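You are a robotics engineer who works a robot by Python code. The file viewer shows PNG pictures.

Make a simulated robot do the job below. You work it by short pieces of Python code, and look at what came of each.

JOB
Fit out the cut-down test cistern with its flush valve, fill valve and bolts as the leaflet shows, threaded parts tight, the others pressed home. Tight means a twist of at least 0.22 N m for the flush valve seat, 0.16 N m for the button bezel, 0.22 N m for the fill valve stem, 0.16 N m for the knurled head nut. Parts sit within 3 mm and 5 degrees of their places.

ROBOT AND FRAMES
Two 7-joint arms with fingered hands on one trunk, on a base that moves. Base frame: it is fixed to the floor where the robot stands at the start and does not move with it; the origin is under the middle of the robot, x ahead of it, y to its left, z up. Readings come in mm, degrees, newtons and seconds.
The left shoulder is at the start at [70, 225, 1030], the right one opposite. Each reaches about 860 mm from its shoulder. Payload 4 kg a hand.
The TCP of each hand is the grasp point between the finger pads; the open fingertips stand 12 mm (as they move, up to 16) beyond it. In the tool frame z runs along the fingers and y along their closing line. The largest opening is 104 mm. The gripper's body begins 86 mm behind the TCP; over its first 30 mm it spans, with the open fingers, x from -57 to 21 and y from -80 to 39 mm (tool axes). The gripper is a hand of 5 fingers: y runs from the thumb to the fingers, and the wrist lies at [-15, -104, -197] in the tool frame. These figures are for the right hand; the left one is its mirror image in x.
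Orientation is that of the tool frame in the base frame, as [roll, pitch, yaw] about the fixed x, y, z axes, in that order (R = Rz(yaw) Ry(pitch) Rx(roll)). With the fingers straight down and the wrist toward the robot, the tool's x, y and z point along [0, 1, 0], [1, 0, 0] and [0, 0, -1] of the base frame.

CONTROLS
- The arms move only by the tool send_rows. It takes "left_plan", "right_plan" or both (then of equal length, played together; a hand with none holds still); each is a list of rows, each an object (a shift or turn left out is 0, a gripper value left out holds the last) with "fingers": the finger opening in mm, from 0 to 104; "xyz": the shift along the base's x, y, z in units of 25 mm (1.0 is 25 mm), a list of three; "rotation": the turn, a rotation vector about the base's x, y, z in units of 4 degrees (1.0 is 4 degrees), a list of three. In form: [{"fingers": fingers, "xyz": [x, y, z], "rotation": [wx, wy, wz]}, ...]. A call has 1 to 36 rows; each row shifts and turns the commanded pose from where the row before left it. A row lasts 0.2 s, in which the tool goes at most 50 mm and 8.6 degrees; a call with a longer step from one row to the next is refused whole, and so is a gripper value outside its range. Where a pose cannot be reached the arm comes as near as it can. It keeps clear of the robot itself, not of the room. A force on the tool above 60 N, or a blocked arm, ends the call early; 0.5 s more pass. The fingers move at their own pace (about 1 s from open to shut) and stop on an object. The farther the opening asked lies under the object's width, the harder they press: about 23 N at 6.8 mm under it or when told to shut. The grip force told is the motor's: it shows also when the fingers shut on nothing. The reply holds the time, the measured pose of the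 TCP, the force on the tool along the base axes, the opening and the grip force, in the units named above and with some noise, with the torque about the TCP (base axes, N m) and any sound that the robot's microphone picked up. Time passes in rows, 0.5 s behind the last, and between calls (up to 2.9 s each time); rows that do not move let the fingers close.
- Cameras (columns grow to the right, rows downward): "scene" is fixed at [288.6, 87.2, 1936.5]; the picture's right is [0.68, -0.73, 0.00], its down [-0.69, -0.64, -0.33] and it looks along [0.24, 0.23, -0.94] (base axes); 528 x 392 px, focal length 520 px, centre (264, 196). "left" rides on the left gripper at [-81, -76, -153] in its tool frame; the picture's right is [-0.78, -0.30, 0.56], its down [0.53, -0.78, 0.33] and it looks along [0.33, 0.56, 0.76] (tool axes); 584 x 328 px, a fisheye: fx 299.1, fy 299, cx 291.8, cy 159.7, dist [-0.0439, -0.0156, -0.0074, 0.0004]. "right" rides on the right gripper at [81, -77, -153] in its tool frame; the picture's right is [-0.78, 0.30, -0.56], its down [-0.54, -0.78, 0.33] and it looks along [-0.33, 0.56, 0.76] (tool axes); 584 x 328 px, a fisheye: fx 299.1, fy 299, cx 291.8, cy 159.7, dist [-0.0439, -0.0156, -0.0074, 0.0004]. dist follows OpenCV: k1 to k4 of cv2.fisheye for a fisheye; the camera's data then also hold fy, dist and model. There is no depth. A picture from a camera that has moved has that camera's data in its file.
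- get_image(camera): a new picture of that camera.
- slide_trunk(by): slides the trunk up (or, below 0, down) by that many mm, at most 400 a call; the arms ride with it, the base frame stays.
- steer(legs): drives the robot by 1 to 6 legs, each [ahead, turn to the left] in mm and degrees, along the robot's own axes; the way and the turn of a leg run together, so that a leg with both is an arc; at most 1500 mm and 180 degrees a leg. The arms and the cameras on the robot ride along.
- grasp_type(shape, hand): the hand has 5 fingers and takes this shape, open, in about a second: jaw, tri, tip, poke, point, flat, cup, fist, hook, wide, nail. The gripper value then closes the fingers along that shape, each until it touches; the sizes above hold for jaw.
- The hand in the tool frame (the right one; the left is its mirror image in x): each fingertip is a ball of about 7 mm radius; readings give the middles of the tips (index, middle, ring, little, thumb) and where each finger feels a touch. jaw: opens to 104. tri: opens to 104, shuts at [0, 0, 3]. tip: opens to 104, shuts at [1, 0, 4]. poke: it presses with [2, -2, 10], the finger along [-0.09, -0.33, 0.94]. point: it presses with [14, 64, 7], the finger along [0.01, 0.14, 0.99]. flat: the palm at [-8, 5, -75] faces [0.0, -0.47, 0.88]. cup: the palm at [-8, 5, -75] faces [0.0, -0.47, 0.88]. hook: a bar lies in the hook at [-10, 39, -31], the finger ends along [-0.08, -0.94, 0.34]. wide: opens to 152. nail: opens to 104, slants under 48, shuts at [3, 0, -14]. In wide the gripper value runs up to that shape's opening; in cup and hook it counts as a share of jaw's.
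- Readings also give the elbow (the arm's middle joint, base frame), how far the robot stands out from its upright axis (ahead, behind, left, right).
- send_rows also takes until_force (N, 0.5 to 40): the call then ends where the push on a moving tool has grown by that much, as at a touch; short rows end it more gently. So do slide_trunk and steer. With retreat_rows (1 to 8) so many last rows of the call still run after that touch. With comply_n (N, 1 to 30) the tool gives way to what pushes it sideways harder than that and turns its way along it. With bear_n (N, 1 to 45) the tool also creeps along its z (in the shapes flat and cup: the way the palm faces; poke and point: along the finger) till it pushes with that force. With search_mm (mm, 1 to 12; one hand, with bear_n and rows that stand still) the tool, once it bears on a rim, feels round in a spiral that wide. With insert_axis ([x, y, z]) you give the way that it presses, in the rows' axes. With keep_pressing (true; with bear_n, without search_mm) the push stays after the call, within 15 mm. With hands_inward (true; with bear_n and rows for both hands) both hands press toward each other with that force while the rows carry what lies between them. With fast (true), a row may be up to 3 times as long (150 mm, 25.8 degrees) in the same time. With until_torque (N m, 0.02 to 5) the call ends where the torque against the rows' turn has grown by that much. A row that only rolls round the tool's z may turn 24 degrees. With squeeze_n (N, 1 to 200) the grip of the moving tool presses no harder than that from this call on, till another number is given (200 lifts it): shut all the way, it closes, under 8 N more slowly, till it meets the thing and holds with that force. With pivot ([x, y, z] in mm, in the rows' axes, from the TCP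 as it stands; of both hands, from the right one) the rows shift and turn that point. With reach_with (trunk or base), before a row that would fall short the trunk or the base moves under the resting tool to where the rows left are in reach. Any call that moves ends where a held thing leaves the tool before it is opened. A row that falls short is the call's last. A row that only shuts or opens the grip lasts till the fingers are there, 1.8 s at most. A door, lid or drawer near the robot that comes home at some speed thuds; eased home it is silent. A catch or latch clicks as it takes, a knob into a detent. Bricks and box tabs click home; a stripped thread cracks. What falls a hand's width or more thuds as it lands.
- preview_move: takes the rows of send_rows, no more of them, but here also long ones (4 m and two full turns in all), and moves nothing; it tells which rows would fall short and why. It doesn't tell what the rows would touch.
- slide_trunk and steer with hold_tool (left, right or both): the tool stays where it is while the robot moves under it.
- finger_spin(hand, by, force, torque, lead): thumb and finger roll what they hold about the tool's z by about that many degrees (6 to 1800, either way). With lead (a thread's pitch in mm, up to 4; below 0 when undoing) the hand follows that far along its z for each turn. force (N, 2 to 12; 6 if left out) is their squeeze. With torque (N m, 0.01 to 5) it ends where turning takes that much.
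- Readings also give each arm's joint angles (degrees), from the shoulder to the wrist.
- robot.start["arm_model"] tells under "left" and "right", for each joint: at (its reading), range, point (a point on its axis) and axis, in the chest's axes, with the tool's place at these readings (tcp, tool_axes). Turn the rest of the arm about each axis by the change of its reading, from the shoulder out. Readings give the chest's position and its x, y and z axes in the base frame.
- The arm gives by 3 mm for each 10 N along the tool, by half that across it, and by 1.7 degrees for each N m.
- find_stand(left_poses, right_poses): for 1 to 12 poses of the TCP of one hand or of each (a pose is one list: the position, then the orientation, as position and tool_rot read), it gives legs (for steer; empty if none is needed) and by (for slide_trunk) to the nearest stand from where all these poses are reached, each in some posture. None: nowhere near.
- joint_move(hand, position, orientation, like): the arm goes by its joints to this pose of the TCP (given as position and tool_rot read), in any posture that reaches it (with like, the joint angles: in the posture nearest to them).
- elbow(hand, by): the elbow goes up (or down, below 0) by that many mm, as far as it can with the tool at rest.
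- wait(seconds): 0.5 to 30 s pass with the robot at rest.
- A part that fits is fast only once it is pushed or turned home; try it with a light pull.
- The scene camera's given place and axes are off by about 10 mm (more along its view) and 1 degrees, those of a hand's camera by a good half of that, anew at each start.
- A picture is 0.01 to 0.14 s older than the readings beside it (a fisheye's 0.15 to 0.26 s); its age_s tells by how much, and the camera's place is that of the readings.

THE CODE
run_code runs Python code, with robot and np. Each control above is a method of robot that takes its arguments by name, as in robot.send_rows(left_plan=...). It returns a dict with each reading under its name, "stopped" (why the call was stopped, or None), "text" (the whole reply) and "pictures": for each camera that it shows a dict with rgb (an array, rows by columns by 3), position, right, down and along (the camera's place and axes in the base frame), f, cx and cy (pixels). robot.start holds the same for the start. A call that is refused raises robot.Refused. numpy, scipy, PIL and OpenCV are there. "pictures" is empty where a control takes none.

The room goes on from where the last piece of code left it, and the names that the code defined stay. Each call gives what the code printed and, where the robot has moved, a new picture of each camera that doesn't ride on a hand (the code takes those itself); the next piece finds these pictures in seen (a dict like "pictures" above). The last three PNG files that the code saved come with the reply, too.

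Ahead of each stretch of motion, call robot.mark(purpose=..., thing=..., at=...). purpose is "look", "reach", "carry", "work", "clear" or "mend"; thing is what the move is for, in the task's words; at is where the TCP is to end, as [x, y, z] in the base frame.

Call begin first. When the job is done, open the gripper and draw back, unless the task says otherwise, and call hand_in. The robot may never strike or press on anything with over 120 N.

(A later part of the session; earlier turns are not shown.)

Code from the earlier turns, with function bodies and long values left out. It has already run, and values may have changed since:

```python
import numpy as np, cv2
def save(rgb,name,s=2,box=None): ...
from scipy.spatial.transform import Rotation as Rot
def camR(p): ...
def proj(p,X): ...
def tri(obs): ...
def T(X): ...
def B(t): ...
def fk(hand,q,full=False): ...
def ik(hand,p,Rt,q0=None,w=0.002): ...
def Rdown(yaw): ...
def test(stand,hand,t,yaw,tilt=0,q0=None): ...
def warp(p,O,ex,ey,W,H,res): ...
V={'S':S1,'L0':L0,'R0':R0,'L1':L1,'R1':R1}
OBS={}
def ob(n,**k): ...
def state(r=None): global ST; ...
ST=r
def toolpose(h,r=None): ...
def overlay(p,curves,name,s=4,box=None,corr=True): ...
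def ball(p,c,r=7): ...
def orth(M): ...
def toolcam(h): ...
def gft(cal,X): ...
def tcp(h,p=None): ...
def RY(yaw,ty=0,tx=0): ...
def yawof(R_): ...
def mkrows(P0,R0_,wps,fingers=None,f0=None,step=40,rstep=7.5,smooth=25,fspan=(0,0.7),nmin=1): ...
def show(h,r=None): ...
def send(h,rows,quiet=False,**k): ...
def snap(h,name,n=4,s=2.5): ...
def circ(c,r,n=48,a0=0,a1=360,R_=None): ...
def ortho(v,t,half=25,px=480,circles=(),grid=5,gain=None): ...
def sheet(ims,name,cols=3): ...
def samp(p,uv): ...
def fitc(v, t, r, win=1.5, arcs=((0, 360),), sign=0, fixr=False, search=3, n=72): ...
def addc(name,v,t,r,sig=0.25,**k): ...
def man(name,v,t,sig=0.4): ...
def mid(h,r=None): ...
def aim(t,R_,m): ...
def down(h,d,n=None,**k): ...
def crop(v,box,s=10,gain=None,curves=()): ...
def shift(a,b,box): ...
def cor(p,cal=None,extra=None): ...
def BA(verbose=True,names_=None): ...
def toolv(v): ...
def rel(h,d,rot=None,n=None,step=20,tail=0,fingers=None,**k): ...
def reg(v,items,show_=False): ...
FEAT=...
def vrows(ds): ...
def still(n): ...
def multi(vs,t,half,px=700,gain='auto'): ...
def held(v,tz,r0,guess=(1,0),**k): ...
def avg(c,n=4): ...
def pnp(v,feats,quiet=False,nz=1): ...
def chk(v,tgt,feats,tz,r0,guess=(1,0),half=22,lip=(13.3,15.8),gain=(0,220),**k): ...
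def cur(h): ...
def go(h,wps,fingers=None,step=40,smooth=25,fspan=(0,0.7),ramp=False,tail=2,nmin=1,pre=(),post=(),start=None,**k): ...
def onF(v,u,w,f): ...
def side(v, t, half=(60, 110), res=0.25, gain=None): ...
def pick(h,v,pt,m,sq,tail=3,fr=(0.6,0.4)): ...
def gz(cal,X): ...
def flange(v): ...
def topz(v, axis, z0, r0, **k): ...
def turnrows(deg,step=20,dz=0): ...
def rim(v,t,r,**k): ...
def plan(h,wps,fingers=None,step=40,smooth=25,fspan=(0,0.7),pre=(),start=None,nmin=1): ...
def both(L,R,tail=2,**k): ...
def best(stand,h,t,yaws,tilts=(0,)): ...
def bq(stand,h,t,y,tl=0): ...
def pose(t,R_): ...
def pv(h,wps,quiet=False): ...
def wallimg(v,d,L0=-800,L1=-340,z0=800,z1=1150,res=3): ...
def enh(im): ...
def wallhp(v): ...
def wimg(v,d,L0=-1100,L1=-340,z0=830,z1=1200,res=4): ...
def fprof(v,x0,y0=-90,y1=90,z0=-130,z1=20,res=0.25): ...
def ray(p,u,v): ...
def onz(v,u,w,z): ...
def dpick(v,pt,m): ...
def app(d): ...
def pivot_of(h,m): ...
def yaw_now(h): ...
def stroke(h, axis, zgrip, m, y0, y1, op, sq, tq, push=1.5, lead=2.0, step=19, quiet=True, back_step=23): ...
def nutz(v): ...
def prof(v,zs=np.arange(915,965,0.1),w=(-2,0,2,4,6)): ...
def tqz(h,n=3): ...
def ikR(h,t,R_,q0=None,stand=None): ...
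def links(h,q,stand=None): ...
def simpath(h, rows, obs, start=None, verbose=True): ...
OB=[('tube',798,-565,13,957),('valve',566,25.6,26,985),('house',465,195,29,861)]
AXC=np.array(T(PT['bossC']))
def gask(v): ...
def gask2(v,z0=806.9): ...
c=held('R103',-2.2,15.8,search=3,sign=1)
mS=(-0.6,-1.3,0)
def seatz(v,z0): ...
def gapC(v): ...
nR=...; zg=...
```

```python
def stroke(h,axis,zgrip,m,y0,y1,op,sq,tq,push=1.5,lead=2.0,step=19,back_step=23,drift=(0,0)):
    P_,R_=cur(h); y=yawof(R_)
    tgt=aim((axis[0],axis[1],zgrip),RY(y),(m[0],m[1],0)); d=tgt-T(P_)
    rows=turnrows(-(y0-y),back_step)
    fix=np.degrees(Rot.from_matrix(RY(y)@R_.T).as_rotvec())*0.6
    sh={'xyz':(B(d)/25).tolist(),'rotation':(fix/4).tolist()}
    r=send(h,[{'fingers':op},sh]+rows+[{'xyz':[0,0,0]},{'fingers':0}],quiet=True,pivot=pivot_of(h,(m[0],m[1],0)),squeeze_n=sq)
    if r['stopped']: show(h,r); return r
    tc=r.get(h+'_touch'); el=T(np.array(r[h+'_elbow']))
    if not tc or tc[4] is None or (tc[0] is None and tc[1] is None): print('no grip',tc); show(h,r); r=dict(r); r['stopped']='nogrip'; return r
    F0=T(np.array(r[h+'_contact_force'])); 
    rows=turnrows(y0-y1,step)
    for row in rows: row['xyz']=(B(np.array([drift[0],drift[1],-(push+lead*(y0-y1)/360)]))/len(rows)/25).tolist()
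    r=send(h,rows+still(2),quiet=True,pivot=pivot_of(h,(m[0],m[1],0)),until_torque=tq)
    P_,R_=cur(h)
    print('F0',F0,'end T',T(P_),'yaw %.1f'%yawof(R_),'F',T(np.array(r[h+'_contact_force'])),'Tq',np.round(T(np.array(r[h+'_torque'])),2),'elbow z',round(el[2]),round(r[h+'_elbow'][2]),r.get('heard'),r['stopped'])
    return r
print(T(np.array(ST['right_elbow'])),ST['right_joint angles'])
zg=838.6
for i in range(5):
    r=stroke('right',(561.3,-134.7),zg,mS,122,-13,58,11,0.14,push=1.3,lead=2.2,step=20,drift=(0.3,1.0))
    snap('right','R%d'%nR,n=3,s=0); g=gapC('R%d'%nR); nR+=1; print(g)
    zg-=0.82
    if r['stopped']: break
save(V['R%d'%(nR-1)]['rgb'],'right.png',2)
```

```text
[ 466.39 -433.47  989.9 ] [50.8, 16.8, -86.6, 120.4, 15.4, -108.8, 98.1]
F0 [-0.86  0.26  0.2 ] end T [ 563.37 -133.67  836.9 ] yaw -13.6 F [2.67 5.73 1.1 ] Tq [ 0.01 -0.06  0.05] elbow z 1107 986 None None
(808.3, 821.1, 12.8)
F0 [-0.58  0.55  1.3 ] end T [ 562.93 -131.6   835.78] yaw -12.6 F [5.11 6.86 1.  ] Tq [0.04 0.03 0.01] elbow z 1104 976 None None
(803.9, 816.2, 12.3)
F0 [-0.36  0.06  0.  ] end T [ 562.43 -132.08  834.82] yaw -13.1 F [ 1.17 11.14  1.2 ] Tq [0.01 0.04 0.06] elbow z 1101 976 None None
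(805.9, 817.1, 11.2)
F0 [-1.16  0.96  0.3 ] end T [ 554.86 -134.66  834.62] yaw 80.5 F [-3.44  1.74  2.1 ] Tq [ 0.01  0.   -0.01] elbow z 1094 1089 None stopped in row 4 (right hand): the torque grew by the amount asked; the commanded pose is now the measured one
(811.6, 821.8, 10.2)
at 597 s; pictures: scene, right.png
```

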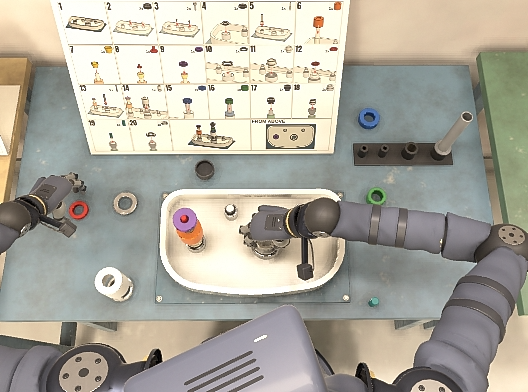

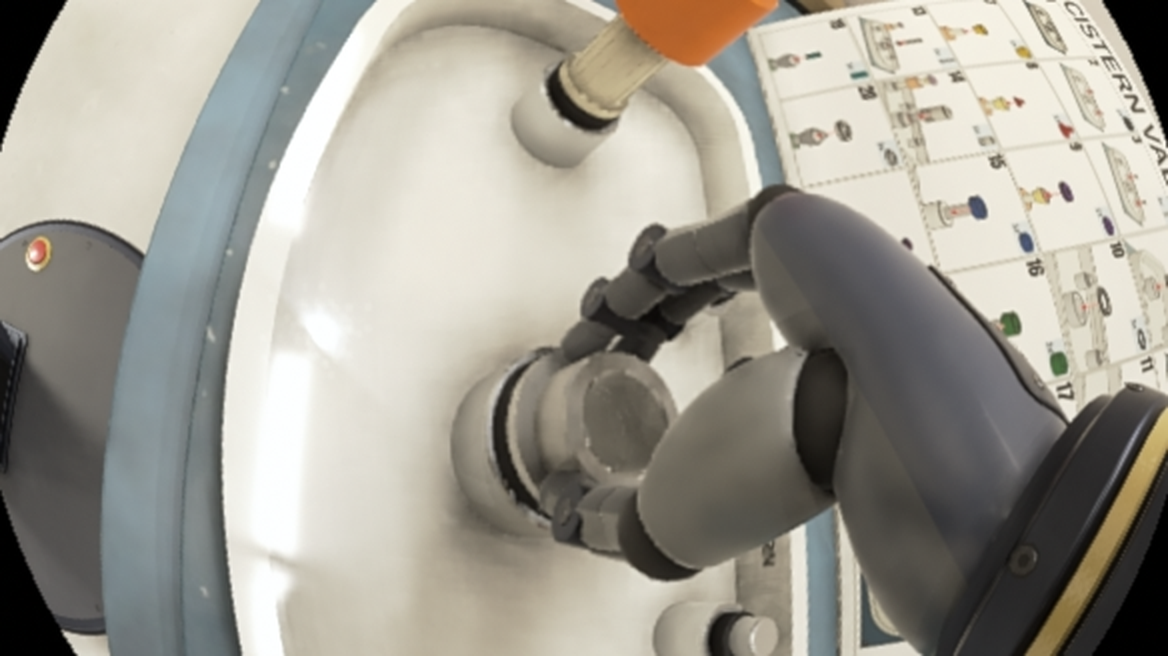

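```python
zg=835.2
for i in range(3):
    r=stroke('right',(561.3,-134.7),zg,mS,115,-10,60,12,0.16,push=1.3,lead=2.2,step=12.5,drift=(0,0))
    snap('right','R%d'%nR,n=3,s=0); g=gapC('R%d'%nR); nR+=1; print(g)
    zg-=0.75
    if r['stopped']: break
save(V['R%d'%(nR-1)]['rgb'],'right.png',2)
```

```text
F0 [-0.38  0.91 -0.4 ] end T [ 562.16 -134.36  834.56] yaw 106.2 F [0.73 1.65 1.4 ] Tq [ 0.02  0.04 -0.02] elbow z 1091 1098 None stopped in row 3 (right hand): the torque grew by the amount asked; the commanded pose is now the measured one
(810.4, 822.7, 12.3)
at 602 s; pictures: scene, right.png
```

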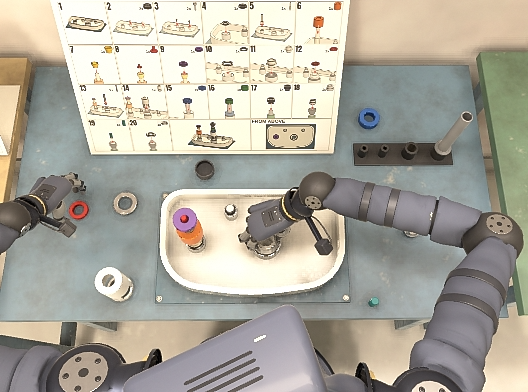

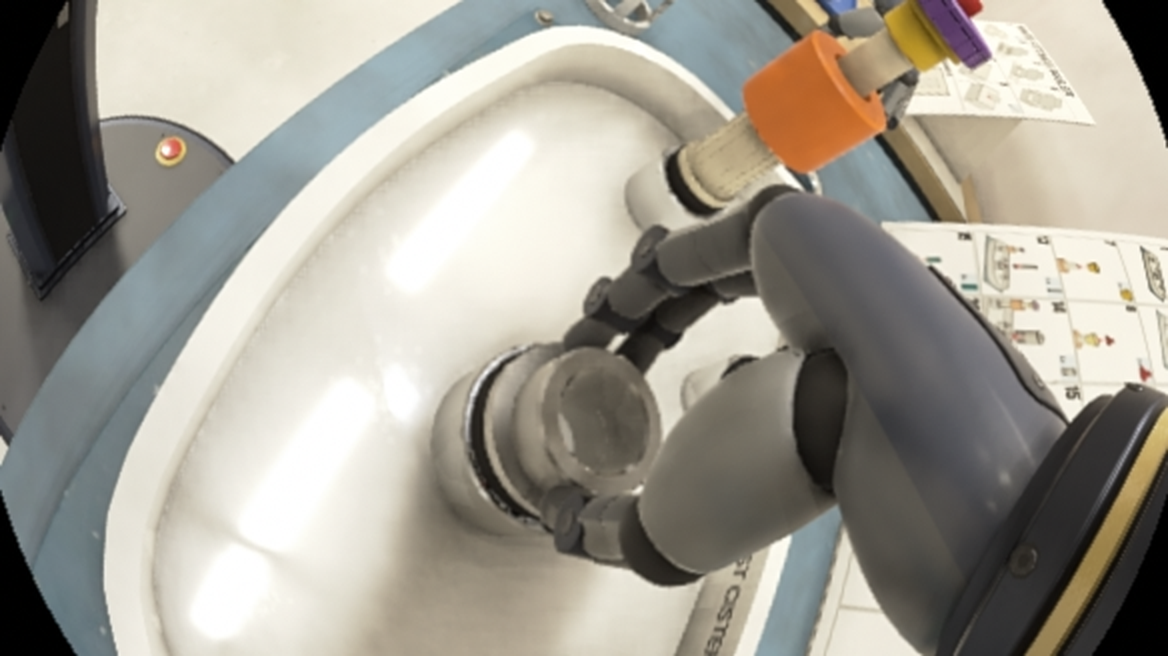

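```python
print(tqz('right',1))
snap('right','R%d'%nR,n=8,s=0); v='R%d'%nR; nR+=1; print(v,gapC(v))
P_,Rc=toolv(v); print(T(P_))
for vv in ('R103',v):
    y=yawof(toolv(vv)[1]); tp=T(toolv(vv)[0])
    print(fitc(vv,AXC,30,search=3,sign=1,arcs=((y+80,y+170),),fixr=True))
    topz(vv,AXC[:2],tp[2]+2,15.8,search=3,sign=1)
def cyl(v,rad=29.8,z0=795,z1=845,res=0.08,a=50):
    q=cor(V[v]); X=B(np.array([AXC[0],AXC[1],0])); d=q['position']-X; b=np.arctan2(d[1],d[0])
    A,Z=np.meshgrid(b+np.arange(-a,a,np.degrees(res/rad))*np.pi/180,np.arange(z1,z0,-res))
    Pts=X+np.stack([rad*np.cos(A),rad*np.sin(A),Z],-1)
    uv=proj(q,Pts.reshape(-1,3)).reshape(Pts.shape[:2]+(2,)).astype(np.float32)
    im=np.ascontiguousarray(cv2.remap(V[v]['rgb'],uv[...,0],uv[...,1],cv2.INTER_CUBIC))
    for z in range(z0,z1,5):
        y=int((z1-z)/res); cv2.line(im,(0,y),(15,y),(255,255,0),1); cv2.putText(im,str(z),(16,y+4),0,0.45,(255,255,0),1)
    return im
sheet([cyl('R103'),cyl(v)],'a.png',2)
```

```text
(array([-0.03, -0.02, -0.1 ]), array([2.75, 2.89, 0.31]))
R114 (803.3, 815.4, 12.1)
[ 560.28 -135.48  834.55]
(array([ 558.23, -134.69,  806.92]), 30, 0.4795755785897757)
R103 rim z 847.4 r 16.31 side miss [ 1.39 -0.54] rms 0.41
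(array([ 561.46, -137.39,  806.92]), 30, 0.3031336009630271)
R114 rim z 838.0 r 16.53 side miss [ 1.68 -1.  ] rms 0.51
at 602 s; pictures: scene, a.png
```

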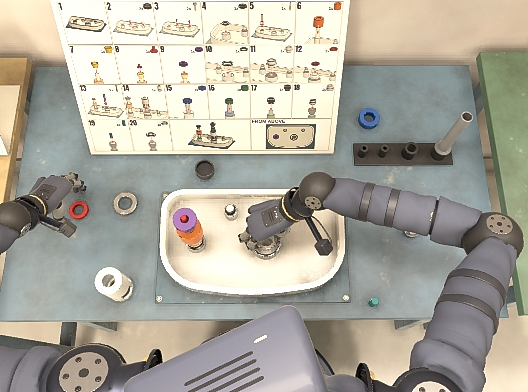

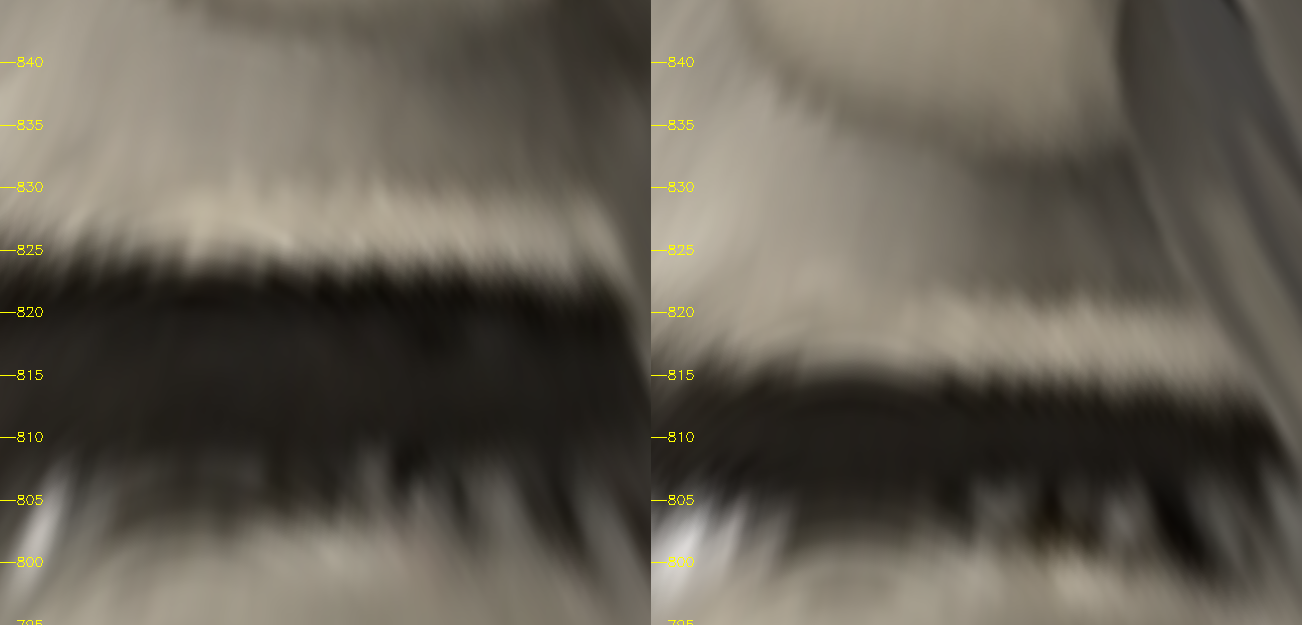

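```python
r=send('right',[{'fingers':0}]+vrows([(0.7,0.7,0)])+turnrows(2,2)+still(1),pivot=pivot_of('right',mS),squeeze_n=22)
t0,_=tqz('right',2); print(t0)
r=send('right',turnrows(60,2.5)+still(1),pivot=pivot_of('right',mS),until_torque=float(0.32-t0[2]))
print(tqz('right',2))
```

```text
right T [ 560.02 -134.36  835.4 ] yaw 104.3 z-axis [ 0.4 -0.3] F [0.99 0.03 0.6 ] Tq [-0.01, -0.04, -0.14] open 35.3 grip 21.6 stopped None
   tips [9.1, 25.0, 5.1] [0.1, -28.6, 2.4] q [ 72  31 -97 105  95 -49 -43] {'right_touch': [[7.3, 20.9, 4.9], [-7.9, 22.2, 3.1], None, None, [-0.8, -23.2, 3.7]], "right joints allow a turn about the tool's z of": [180.0, -160.0]}
[-0.02  0.01 -0.1 ]
right T [ 557.89 -134.07  834.35] yaw 89.3 z-axis [-0.1 -0.2] F [-1.67 -1.04  0.5 ] Tq [0.0, 0.0, 0.45] open 34.7 grip 21.7 stopped stopped in row 7 (right hand): the torque grew by the amount asked; the commanded pose is now the measured one
   tips [9.3, 24.0, 3.6] [-4.0, -27.6, 2.8] q [ 72  34 -98 111  81 -43 -19] {'right_touch': [[7.5, 19.5, 4.5], [-7.8, 22.9, 3.7], None, None, [-3.9, -23.4, 2.3]], "right joints allow a turn about the tool's z of": [110.0, -170.0], 'stopped in row 7 (right hand)': 'the torque grew by the amount asked; the commanded pose is now the measured one'}
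(array([-0.  ,  0.01,  0.51]), array([-0.52, -0.16,  0.29]))
at 607 s; pictures: scene
```

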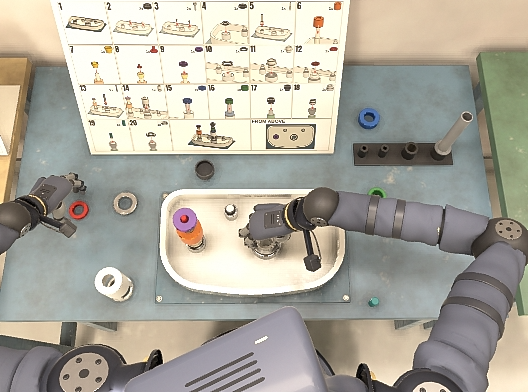

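```python
snap('left','L46',n=5,s=0)
def ringfit(v,c,ri,ro,th,si=-1,so=1,search=3):
    P_,Rc=toolv(v); o=T(cor(V[v])['position']); b=np.degrees(np.arctan2(o[1]-c[1],o[0]-c[0])); out=[]
    for nm,z,r_,sg,arc in (('in near top',c[2],ri,si,(b-75,b+75)),('out far top',c[2],ro,so,(b+105,b+255)),('in far bot',c[2]-th,ri,si,(b+115,b+245)),('out near bot',c[2]-th,ro,so,(b-60,b+60))):
        t,r2,e=fitc(v,(c[0],c[1],z),r_,search=search,sign=sg,arcs=(arc,)); t3,_,e3=fitc(v,(c[0],c[1],z),r_,search=search,sign=sg,arcs=(arc,),fixr=True); print(nm,t,'r %.2f rms %.2f'%(r2,e),'fixed r:',t3); out.append(t3)
    return np.array(out)
o=ringfit('L46',(651.5,311.2,767),13.2,22,7.5,0,0)
print(T(toolv('L46')[0]))
ims=[ortho('L46',(651.5,311.2,767),30,500,circles=[(651.5,311.2,767,22),(651.5,311.2,767,13.2),(651.5,311.2,759.5,22),(651.5,311.2,759.5,13.2)])]
for v in ('L37','R104','S5'):
    ims.append(cv2.resize(side(v,(798,-565,865),(40,110),0.44),(182,500)))
sheet([np.hstack(ims)],'a.png',1)
```

```text
in near top [653.55 311.41 767.  ] r 14.69 rms 0.26 fixed r: [651.89 310.82 767.  ]
out far top [652.44 310.6  767.  ] r 22.18 rms 0.17 fixed r: [652.62 310.74 767.  ]
in far bot [651.73 310.1  759.5 ] r 13.42 rms 0.13 fixed r: [651.98 310.2  759.5 ]
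out near bot [652.87 310.84 759.5 ] r 22.27 rms 0.12 fixed r: [652.6 310.7 759.5]
[652.15 311.7  802.11]
at 607 s; pictures: a.png
```

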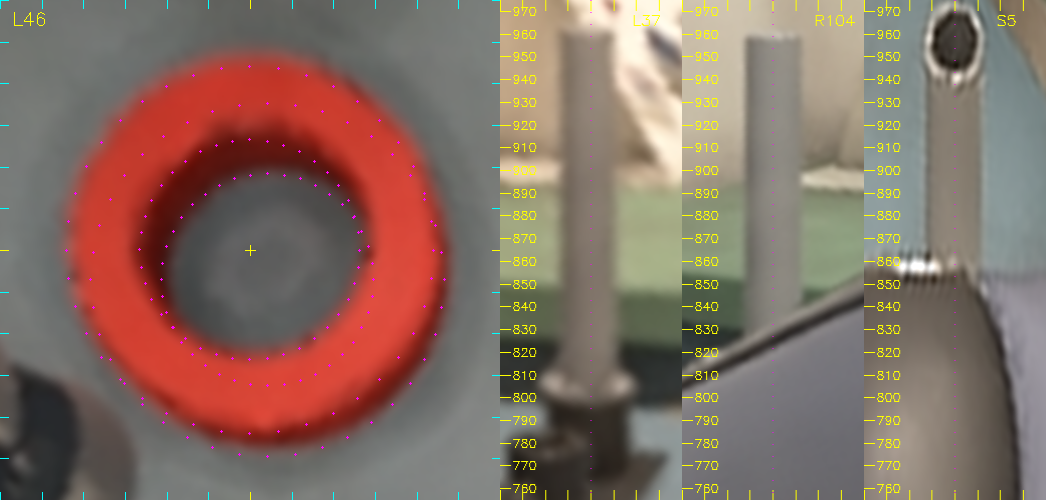

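```python
robot.mark(purpose='reach',thing='red seal ring and overflow tube',at=list(B([653.5,310.4,772])))
dL=dpick('L46',(652.5,310.7,768.6),(-0.3,-1.2,3.6)); print(dL)
L=still(5)+vrows([dL*np.array(f) for f in ((.5,.5,.3),(.5,.5,.35),(0,0,.25),(0,0,.1))])+still(2)+[{'fingers':0,'xyz':[0,0,0]}]; L[5]['fingers']=54
R=plan('right',[((560,-137,880),85),((640,-310,965),55),((770,-520,1010),18),((797,-564,985),10)],fingers=45,smooth=45,pre=[{'fingers':58},{'xyz':[0,0,0]}],fspan=(0.4,0.8))
print(len(L),len(R)); simpath('right',R,OB)
r=both(L,R,tail=2,squeeze_n=9)
snap('right','R115',n=5); snap('left','L47',n=4,s=0)
o=ringfit('L47',(652.5,310.7,767),13.6,22.1,7.5,0,0,2)
sheet([crop('L47',(240,150,400,290),4)],'a.png',1)
```

```text
[  1.59  -1.04 -29.92]
12 17
{('ik', 'err'): 0}
left T [653.62 309.69 773.21] yaw -15.2 z-axis [-0.1  0.4] F [-0.56 -0.3   0.1 ] Tq [-0.01, 0.02, 0.0] open 36.1 grip 8.9 stopped None
   tips [-8.9, 24.6, 4.5] [-0.8, -28.0, 2.9] q [ 58  84 -96  99  62 -18  22] {'left_mean force': [0.52, 0.09, -0.24], 'left_touch': [[-7.0, 19.3, 3.7], [7.3, 19.8, 2.7], None, None, [1.3, -21.6, 3.6]], 'right_mean force': [0.31, -0.22, -0.02], "left joints allow a turn about the tool's z of": [0.0, 0.0], "right joints allow a turn about the tool's z of": [130.0, -60.0]}
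right T [ 797.97 -562.29  983.69] yaw 9.1 z-axis [-0.2  0.1] F [ 0.84  0.17 -0.7 ] Tq [-0.01, 0.03, 0.01] open 44.6 grip 0.0 stopped None
   tips [8.1, 29.4, 4.1] [0.4, -30.2, 3.1] q [ 88  60 -88  73  88 -53   1] {'left_mean force': [0.52, 0.09, -0.24], 'left_touch': [[-7.0, 19.3, 3.7], [7.3, 19.8, 2.7], None, None, [1.3, -21.6, 3.6]], 'right_mean force': [0.31, -0.22, -0.02], "left joints allow a turn about the tool's z of": [0.0, 0.0], "right joints allow a turn about the tool's z of": [130.0, -60.0]}
in near top [654.84 309.89 767.  ] r 13.97 rms 0.25 fixed r: [654.42 309.64 767.  ]
out far top [654.24 310.55 767.  ] r 21.88 rms 0.28 fixed r: [654.06 310.33 767.  ]
in far bot [653.38 309.88 759.5 ] r 13.34 rms 0.16 fixed r: [653.12 309.74 759.5 ]
out near bot [654.57 310.33 759.5 ] r 22.39 rms 0.15 fixed r: [654.29 310.1  759.5 ]
at 613 s; pictures: scene, right.png, a.png
```

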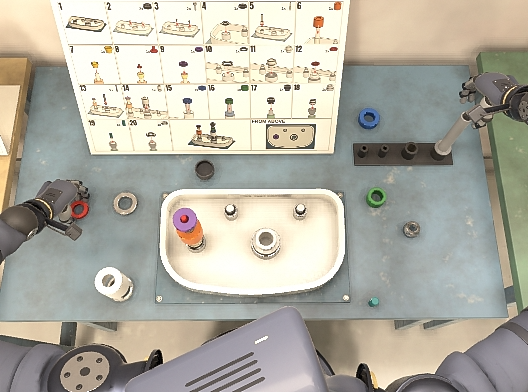

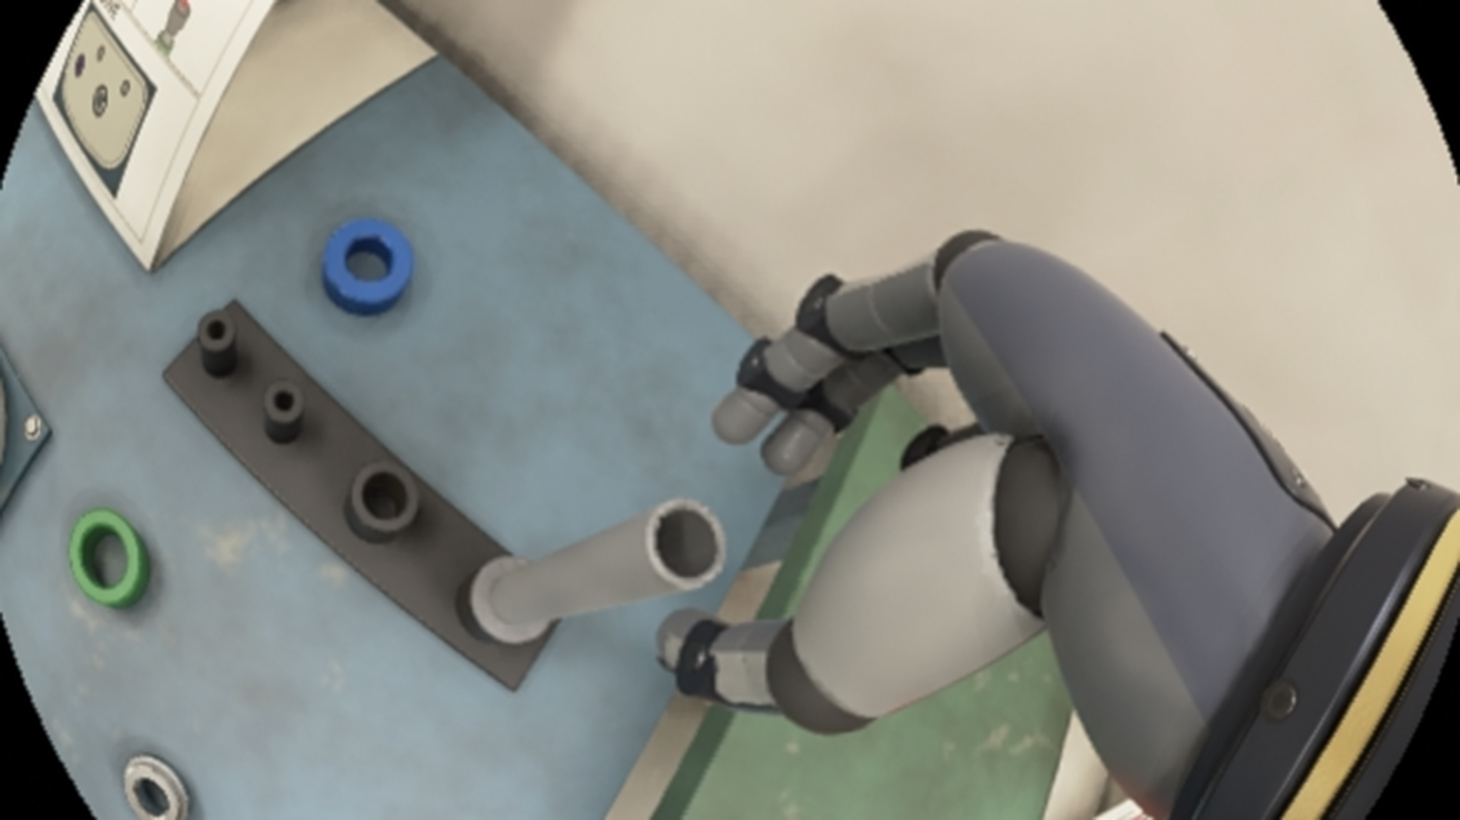

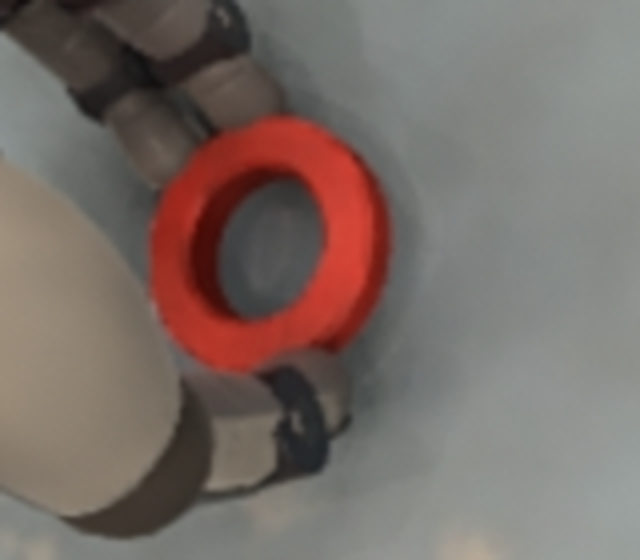

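```python
FEAT['blue']=(13.8,{'search':3})
pnp('R115',['green','blue'])
ims=[addc('tubetop','R115',(798,-565,957),10,search=4,sign=1)]
print(fitc('R115',(798,-565,957),12.4,search=3,sign=-1,arcs=((-130,50),)))
ims.append(addc('tubetop','S5',(798,-565,957),10,search=3,sign=1,win=3,sig=0.3))
X,*_=tri([(cor(V[v]),o[0],o[1]) for v,o in OBS['tubetop'].items()]); print(T(X),_)
t,r_,e=fitc('R115',(798,-565,800),19.5,search=4,sign=-1,arcs=((50,240),)); print(t,r_,e)
ims.append(ortho('R115',(798,-565,800),30,400,circles=[(*t,r_)]))
sheet(ims,'a.png',3)
sheet([side('R115',(798,-565,800),(35,60),0.15),side('L37',(798,-565,800),(35,60),0.15)],'b.png',2)
```

```text
green [ 0.27 -0.1   0.  ] r 20.42 rms 0.17
   blue [-0.13  0.1   0.  ] r 13.81 rms 0.31
  shift [-0.46 -0.31  0.29] cost 1.8 tool [ 797.43 -562.66  983.96]
tubetop R115 [ 798.34 -564.2   957.  ] r 9.78 rms 0.17
(array([ 798.57, -564.4 ,  957.  ]), np.float64(12.4322961058211), 0.22063486312756234)
tubetop S5 [ 797.92 -564.69  957.  ] r 9.76 rms 0.43
[ 794.44 -561.55  964.08] [[0.2, 0.2]]
[ 797.87 -564.2   800.  ] 20.06162966652184 0.15045227010944362
at 613 s; pictures: a.png, b.png
```

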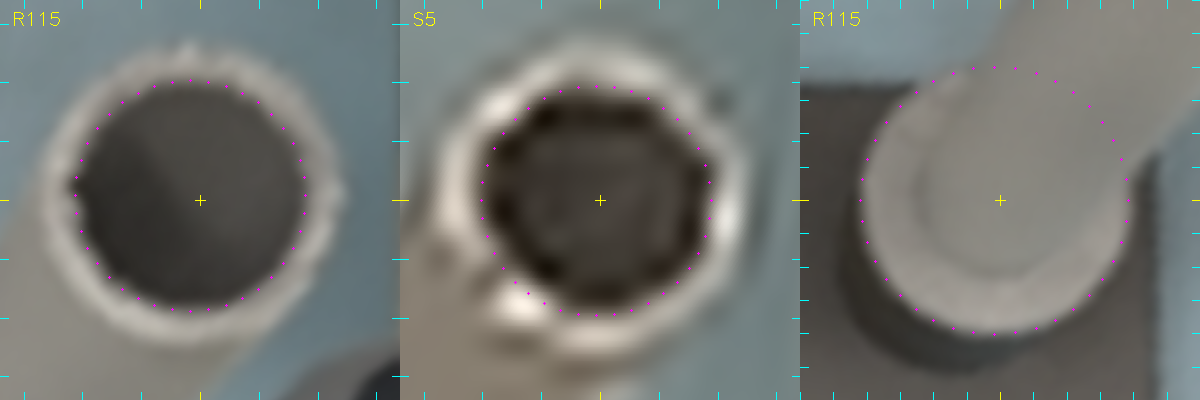

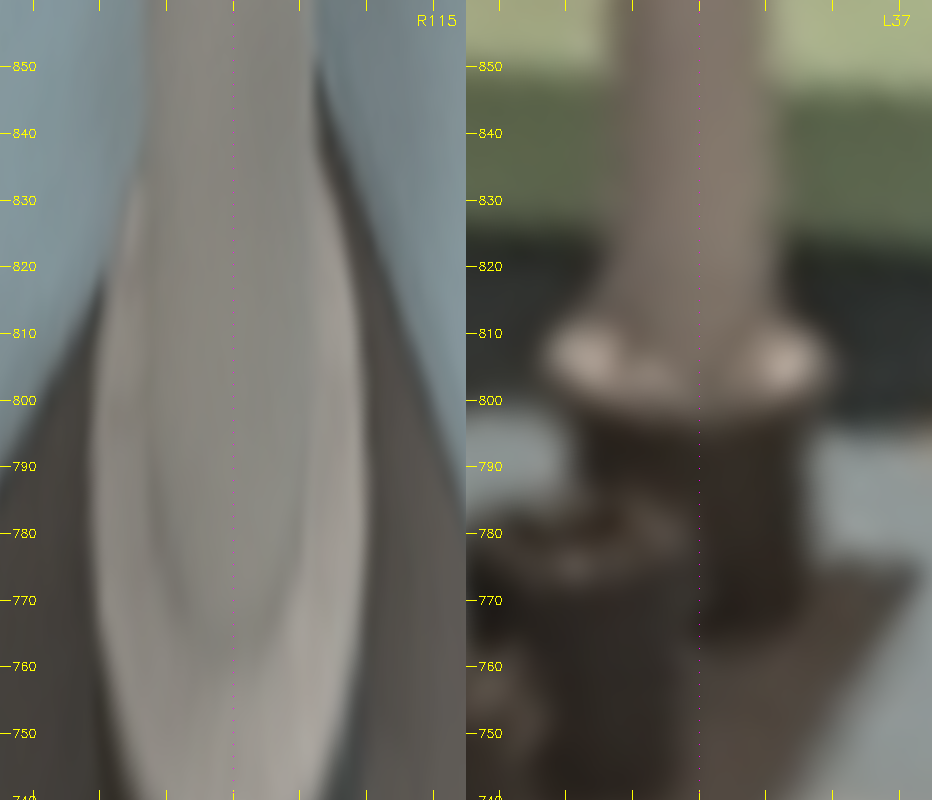

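```python
robot.mark(purpose='carry',thing='red seal ring',at=list(B([562,-134,866])))
dR=dpick('R115',(798.1,-564.3,946),(0,-0.3,3.6)); print(dR)
R=vrows([dR*np.array(f) for f in ((.5,.5,.3),(.5,.5,.35),(0,0,.25),(0,0,.1))])+still(2)+[{'fingers':0,'xyz':[0,0,0]}]
L=plan('left',[((652,305,830),-15),((630,170,1010),-15),((592,-20,1045),-12),((565,-126,950),-6),((562,-134,868),-5)],smooth=45,step=38)
print(len(L),len(R)); print(robot.preview_move(left_plan=L)['text'][:100])
r=both(L,R,tail=3,squeeze_n=9); print('elbow',T(np.array(r['left_elbow'])))
snap('left','L48',n=5); snap('right','R116',n=4,s=0)
```

```text
[  0.97  -1.6  -34.36]
20 7
every row is in reach
left fingertips at the last pose, as now bent (base frame): [[525.0, 298.0, 86
left T [ 561.93 -132.01  868.05] yaw -4.8 z-axis [-0.1  0.2] F [-0.44  0.69 -1.1 ] Tq [-0.02, 0.01, 0.0] open 34.6 grip 8.8 stopped None
   tips [-8.9, 24.6, 4.5] [-0.4, -27.4, 2.6] q [ 70  21 -99 126  30 -99 104] {'left_mean force': [0.17, -0.05, -0.16], 'left_touch': [[-7.0, 20.7, 3.8], [7.3, 18.5, 3.8], None, None, [1.3, -22.2, 2.2]], 'right_mean force': [-0.14, 0.07, 0.68], 'right_touch': [[7.4, 11.9, 4.2], [-4.8, 11.3, 5.1], None, None, [0.5, -11.0, 3.3]], "left joints allow a turn about the tool's z of": [80.0, -70.0], "right joints allow a turn about the tool's z of": [130.0, -50.0]}
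right T [ 798.24 -565.96  949.65] yaw 9.1 z-axis [-0.2 -0. ] F [ 0.5  -0.34  0.5 ] Tq [-0.01, -0.02, 0.02] open 17.6 grip 8.4 stopped None
   tips [9.4, 17.2, 3.7] [0.8, -17.8, 3.4] q [ 84  59 -88  72  88 -49   0] {'left_mean force': [0.17, -0.05, -0.16], 'left_touch': [[-7.0, 20.7, 3.8], [7.3, 18.5, 3.8], None, None, [1.3, -22.2, 2.2]], 'right_mean force': [-0.14, 0.07, 0.68], 'right_touch': [[7.4, 11.9, 4.2], [-4.8, 11.3, 5.1], None, None, [0.5, -11.0, 3.3]], "left joints allow a turn about the tool's z of": [80.0, -70.0], "right joints allow a turn about the tool's z of": [130.0, -50.0]}
elbow [ 555.95  186.93 1083.5 ]
at 617 s; pictures: scene, left.png
```

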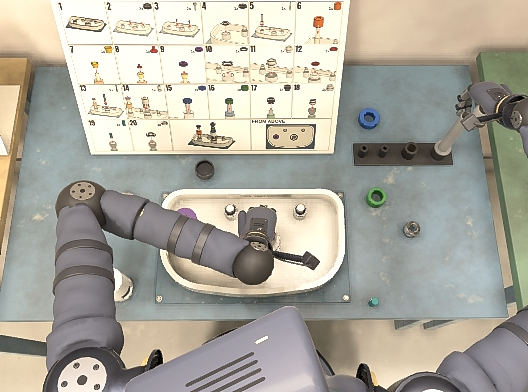

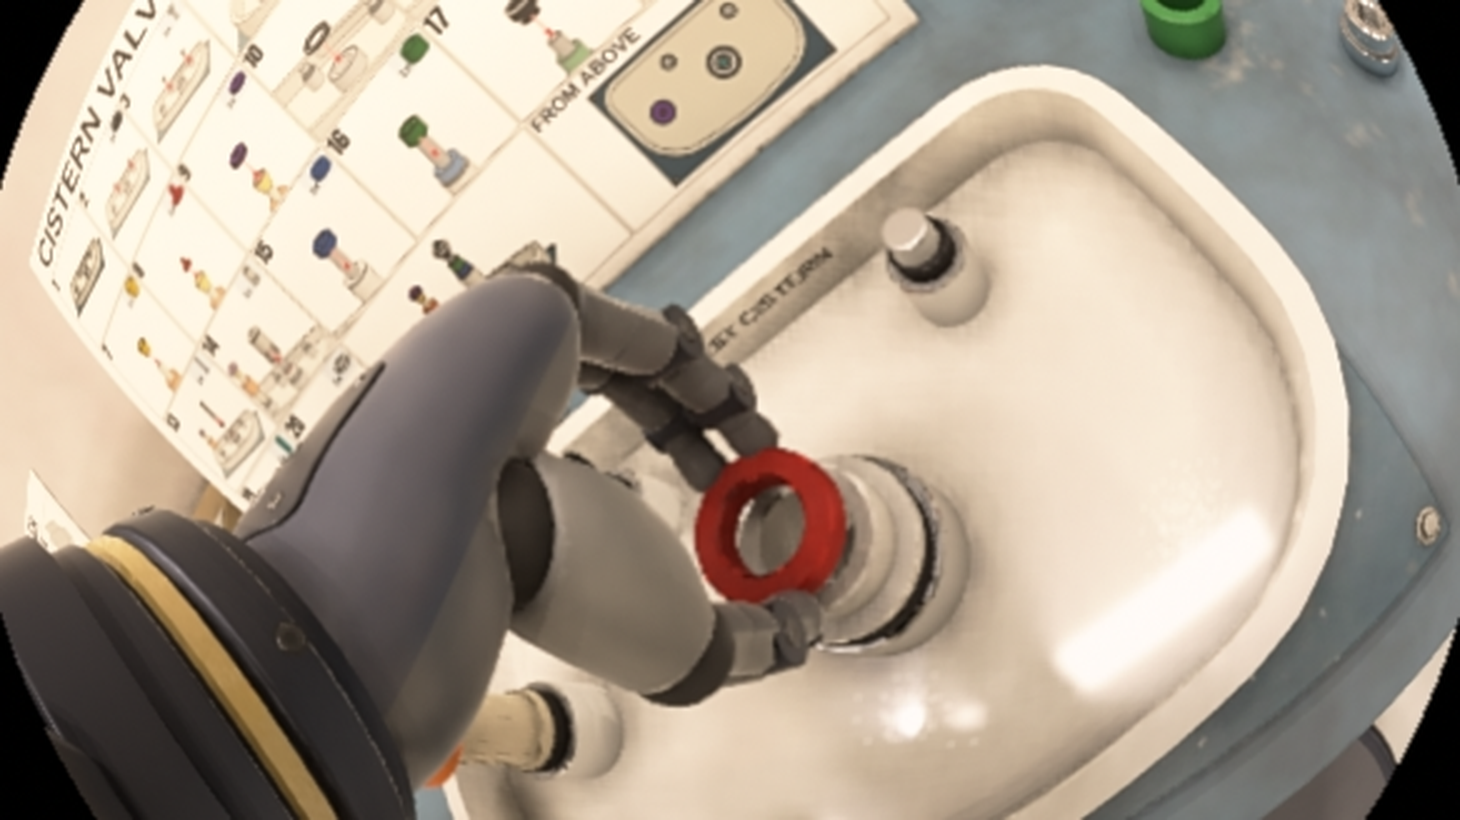

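```python
pnp('L48',['b1top'])
P_,Rc=toolv('L48'); tp=T(P_)
o=ringfit('L48',(tp[0],tp[1],tp[2]-4.5),13.6,22.1,7.5,0,0,3)
print([np.round(Rc.T@(B(x)-P_),1) for x in o])
ST_=(561,-134.6,835.3)
print('bore far',fitc('L48',ST_,15.9,search=3,arcs=((-20,100),),fixr=True))
print('barrel near',fitc('L48',ST_,23.4,search=3,arcs=((170,280),),fixr=True))
print('flange near',fitc('L48',(561,-134.6,814.6),29.6,search=3,sign=-1,arcs=((170,290),),fixr=True))
sheet([ortho('L48',ST_,35,600,circles=[(*ST_,15.9),(*ST_,23.4),(561,-134.6,814.6,29.6)]),ortho('L48',o[0],35,600,circles=[(*o[0],13.6),(*o[0],22.1),(o[0][0],o[0][1],o[0][2]-7.5,22.1)])],'a.png',2)
```

```text
b1top [0.1  0.12 0.  ] r 8.49 rms 0.34
  shift [-0.68 -1.29 -0.51] cost 6.6 tool [ 561.17 -133.53  867.39]
in near top [ 560.51 -134.58  862.89] r 13.14 rms 0.16 fixed r: [ 560.96 -134.21  862.89]
out far top [ 561.15 -133.77  862.89] r 21.35 rms 0.26 fixed r: [ 560.81 -134.53  862.89]
in far bot [ 561.04 -134.13  855.39] r 12.72 rms 0.23 fixed r: [ 560.29 -134.77  855.39]
out near bot [ 560.22 -135.51  855.39] r 20.70 rms 0.14 fixed r: [ 561.12 -134.18  855.39]
[array([-0.7, -0.1,  4.5]), array([-1. , -0.3,  4.5]), array([-1.3, -0.8, 12. ]), array([-0.7,  0. , 12. ])]
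bore far (array([ 562.91, -133.48,  835.3 ]), 15.9, 0.21473113873064997)
barrel near (array([ 563.82, -132.59,  835.3 ]), 23.4, 0.20065049759648254)
flange near (array([ 561.7 , -134.46,  814.6 ]), 29.6, 0.16291159694758894)
at 617 s; pictures: a.png
```

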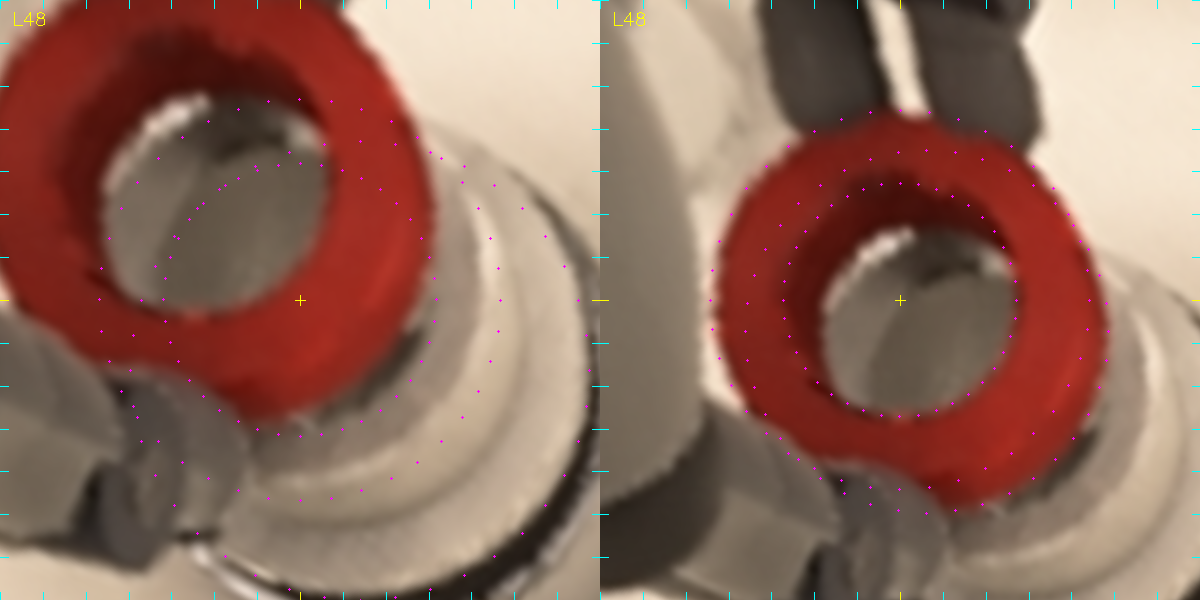

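```python
robot.mark(purpose='carry',thing='red seal ring',at=list(B([562.5,-133,848])))
r=send('left',vrows([(1.2,0.4,-6),(0,0,-5),(0,0,-4)]+[(0,0,-1.5)]*7),until_force=2.5)
state(robot.wait(seconds=0.5)); show('left')
snap('left','L49',n=6,s=0); pnp('L49',['b1top'])
P_,Rc=toolv('L49'); tp=T(P_)
o=ringfit('L49',(tp[0],tp[1],843.2),13.6,22.1,7.5,0,0,3)
print('flange near',fitc('L49',(561,-134.6,814.6),29.6,search=3,sign=-1,arcs=((170,290),),fixr=True))
sheet([ortho('L49',ST_,35,600,circles=[(*ST_,15.9),(*ST_,23.4),(561,-134.6,814.6,29.6)]),crop('L49',(265,160,385,280),5)],'a.png',2)
```

```text
left T [ 562.97 -133.09  849.88] yaw -4.7 z-axis [0.  0.1] F [-0.1  1.2  1.4] Tq [0.01, 0.01, 0.03] open 34.5 grip 8.6 stopped stopped in row 8 (left hand): the force on the tool changed by as much as was asked; the commanded pose now lies on the row's line, as far along as the tool got
   tips [-10.3, 24.0, 3.6] [-0.7, -26.9, 3.0] q [  69   21 -101  125   28  -97  104] {'left_touch': [[-7.7, 20.2, 3.2], [9.5, 20.3, 3.6], None, None, [0.5, -22.6, 3.8]], 'right_touch': [[7.2, 12.1, 3.6], [-4.5, 11.3, 4.2], None, None, [-0.4, -11.0, 3.7]], "left joints allow a turn about the tool's z of": [80.0, -70.0], 'stopped in row 8 (left hand)': "the force on the tool changed by as much as was asked; the commanded pose now lies on the row's line, as far along as the tool got"}
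left T [ 562.94 -133.1   849.86] yaw -4.7 z-axis [-0.   0.1] F [0.05 0.78 0.6 ] Tq [0.04, -0.01, 0.06] open 34.5 grip 9.0 stopped None
   tips [-10.3, 24.0, 3.6] [-0.7, -26.9, 3.0] q [  69   21 -101  125   28  -97  104] {'left_mean force': [0.01, 0.02, 1.14], 'left_touch': [[-7.8, 20.3, 3.7], [9.1, 20.0, 4.2], None, None, [0.6, -22.2, 3.3]], 'right_mean force': [0.12, 0.04, -0.17], 'right_touch': [[7.5, 12.7, 4.2], [-5.4, 11.0, 3.3], None, None, [0.0, -11.5, 3.5]]}
   b1top [0.05 0.05 0.  ] r 8.50 rms 0.31
  shift [-0.39 -0.81 -0.32] cost 2.4 tool [ 562.51 -134.04  849.46]
in near top [ 562.9  -133.76  843.2 ] r 13.18 rms 0.13 fixed r: [ 563.27 -133.41  843.2 ]
out far top [ 563.01 -133.81  843.2 ] r 22.30 rms 0.24 fixed r: [ 563.19 -133.6   843.2 ]
in far bot [ 562.46 -134.29  835.7 ] r 13.61 rms 0.15 fixed r: [ 562.49 -134.3   835.7 ]
out near bot [ 563.04 -133.84  835.7 ] r 21.53 rms 0.29 fixed r: [ 563.44 -133.36  835.7 ]
flange near (array([ 561.83, -134.96,  814.6 ]), 29.6, 0.15532497970053027)
at 620 s; pictures: scene, a.png
```

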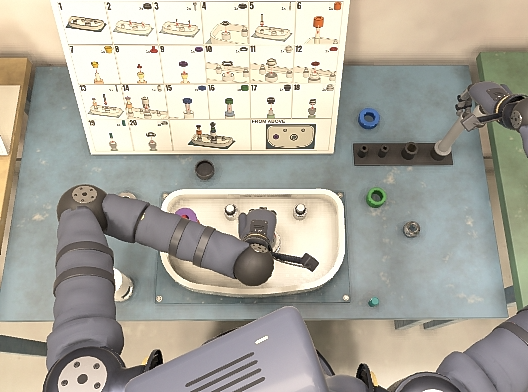

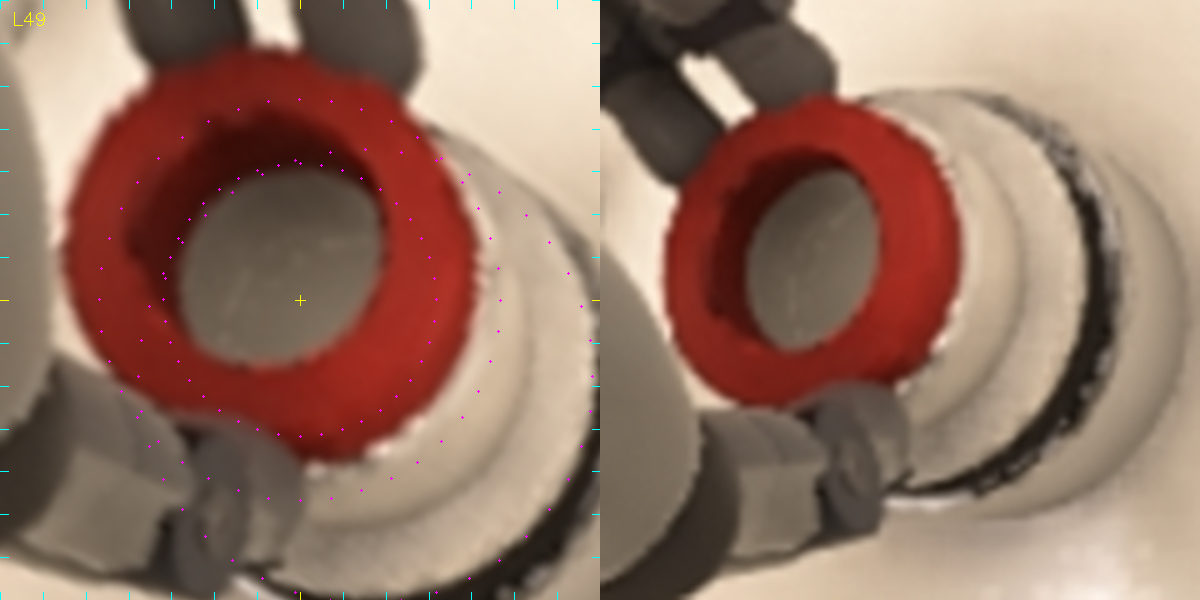

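```python
robot.mark(purpose='work',thing='red seal ring',at=list(B([562.2,-133.6,848.5])))
r=send('left',vrows([(-0.4,-0.3,-0.4),(-0.4,-0.3,-0.5),(0,0,-0.6),(0,0,-0.5)])+still(3))
snap('left','L50',n=6,s=0); pnp('L50',['b1top'])
P_,Rc=toolv('L50'); tp=T(P_)
o=ringfit('L50',(tp[0],tp[1],843.2),13.6,22.1,7.5,0,0,3)
print('flange near',fitc('L50',(561,-134.6,814.6),29.6,search=3,sign=-1,arcs=((170,290),),fixr=True))
sheet([crop('L49',(265,160,385,280),5),crop('L50',(265,160,385,280),5)],'a.png',2)
```

```text
left T [ 562.75 -134.73  848.88] yaw -4.8 z-axis [0.2 0.1] F [2.25 0.63 4.7 ] Tq [-0.01, -0.06, 0.02] open 36.7 grip 9.2 stopped None
   tips [-8.7, 23.7, 3.9] [-1.2, -26.7, 2.9] q [  68   21 -101  125   27  -97  104] {'left_mean force': [0.57, 1.23, 4.54], 'left_touch': [[-6.9, 20.1, 3.7], [9.0, 18.9, 4.3], None, None, [1.1, -22.5, 2.8]], 'right_mean force': [-0.04, 0.15, -0.09], 'right_touch': [[6.2, 11.8, 3.6], [-6.3, 9.8, 4.1], None, None, [0.0, -12.4, 3.2]], "left joints allow a turn about the tool's z of": [80.0, -70.0]}
   b1top [ 0.07 -0.03  0.  ] r 8.56 rms 0.36
  shift [-0.44  0.06 -0.39] cost 0.9 tool [ 562.22 -134.65  848.44]
in near top [ 562.69 -134.24  843.2 ] r 13.36 rms 0.14 fixed r: [ 562.92 -134.02  843.2 ]
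out far top [ 563.03 -133.75  843.2 ] r 21.81 rms 0.27 fixed r: [ 562.85 -134.01  843.2 ]
in far bot [ 562.07 -134.9   835.7 ] r 13.53 rms 0.14 fixed r: [ 561.99 -134.92  835.7 ]
out near bot [ 561.52 -135.7   835.7 ] r 20.06 rms 0.21 fixed r: [ 562.91 -133.98  835.7 ]
flange near (array([ 561.86, -135.18,  814.6 ]), 29.6, 0.13425006316578283)
at 622 s; pictures: scene, a.png
```

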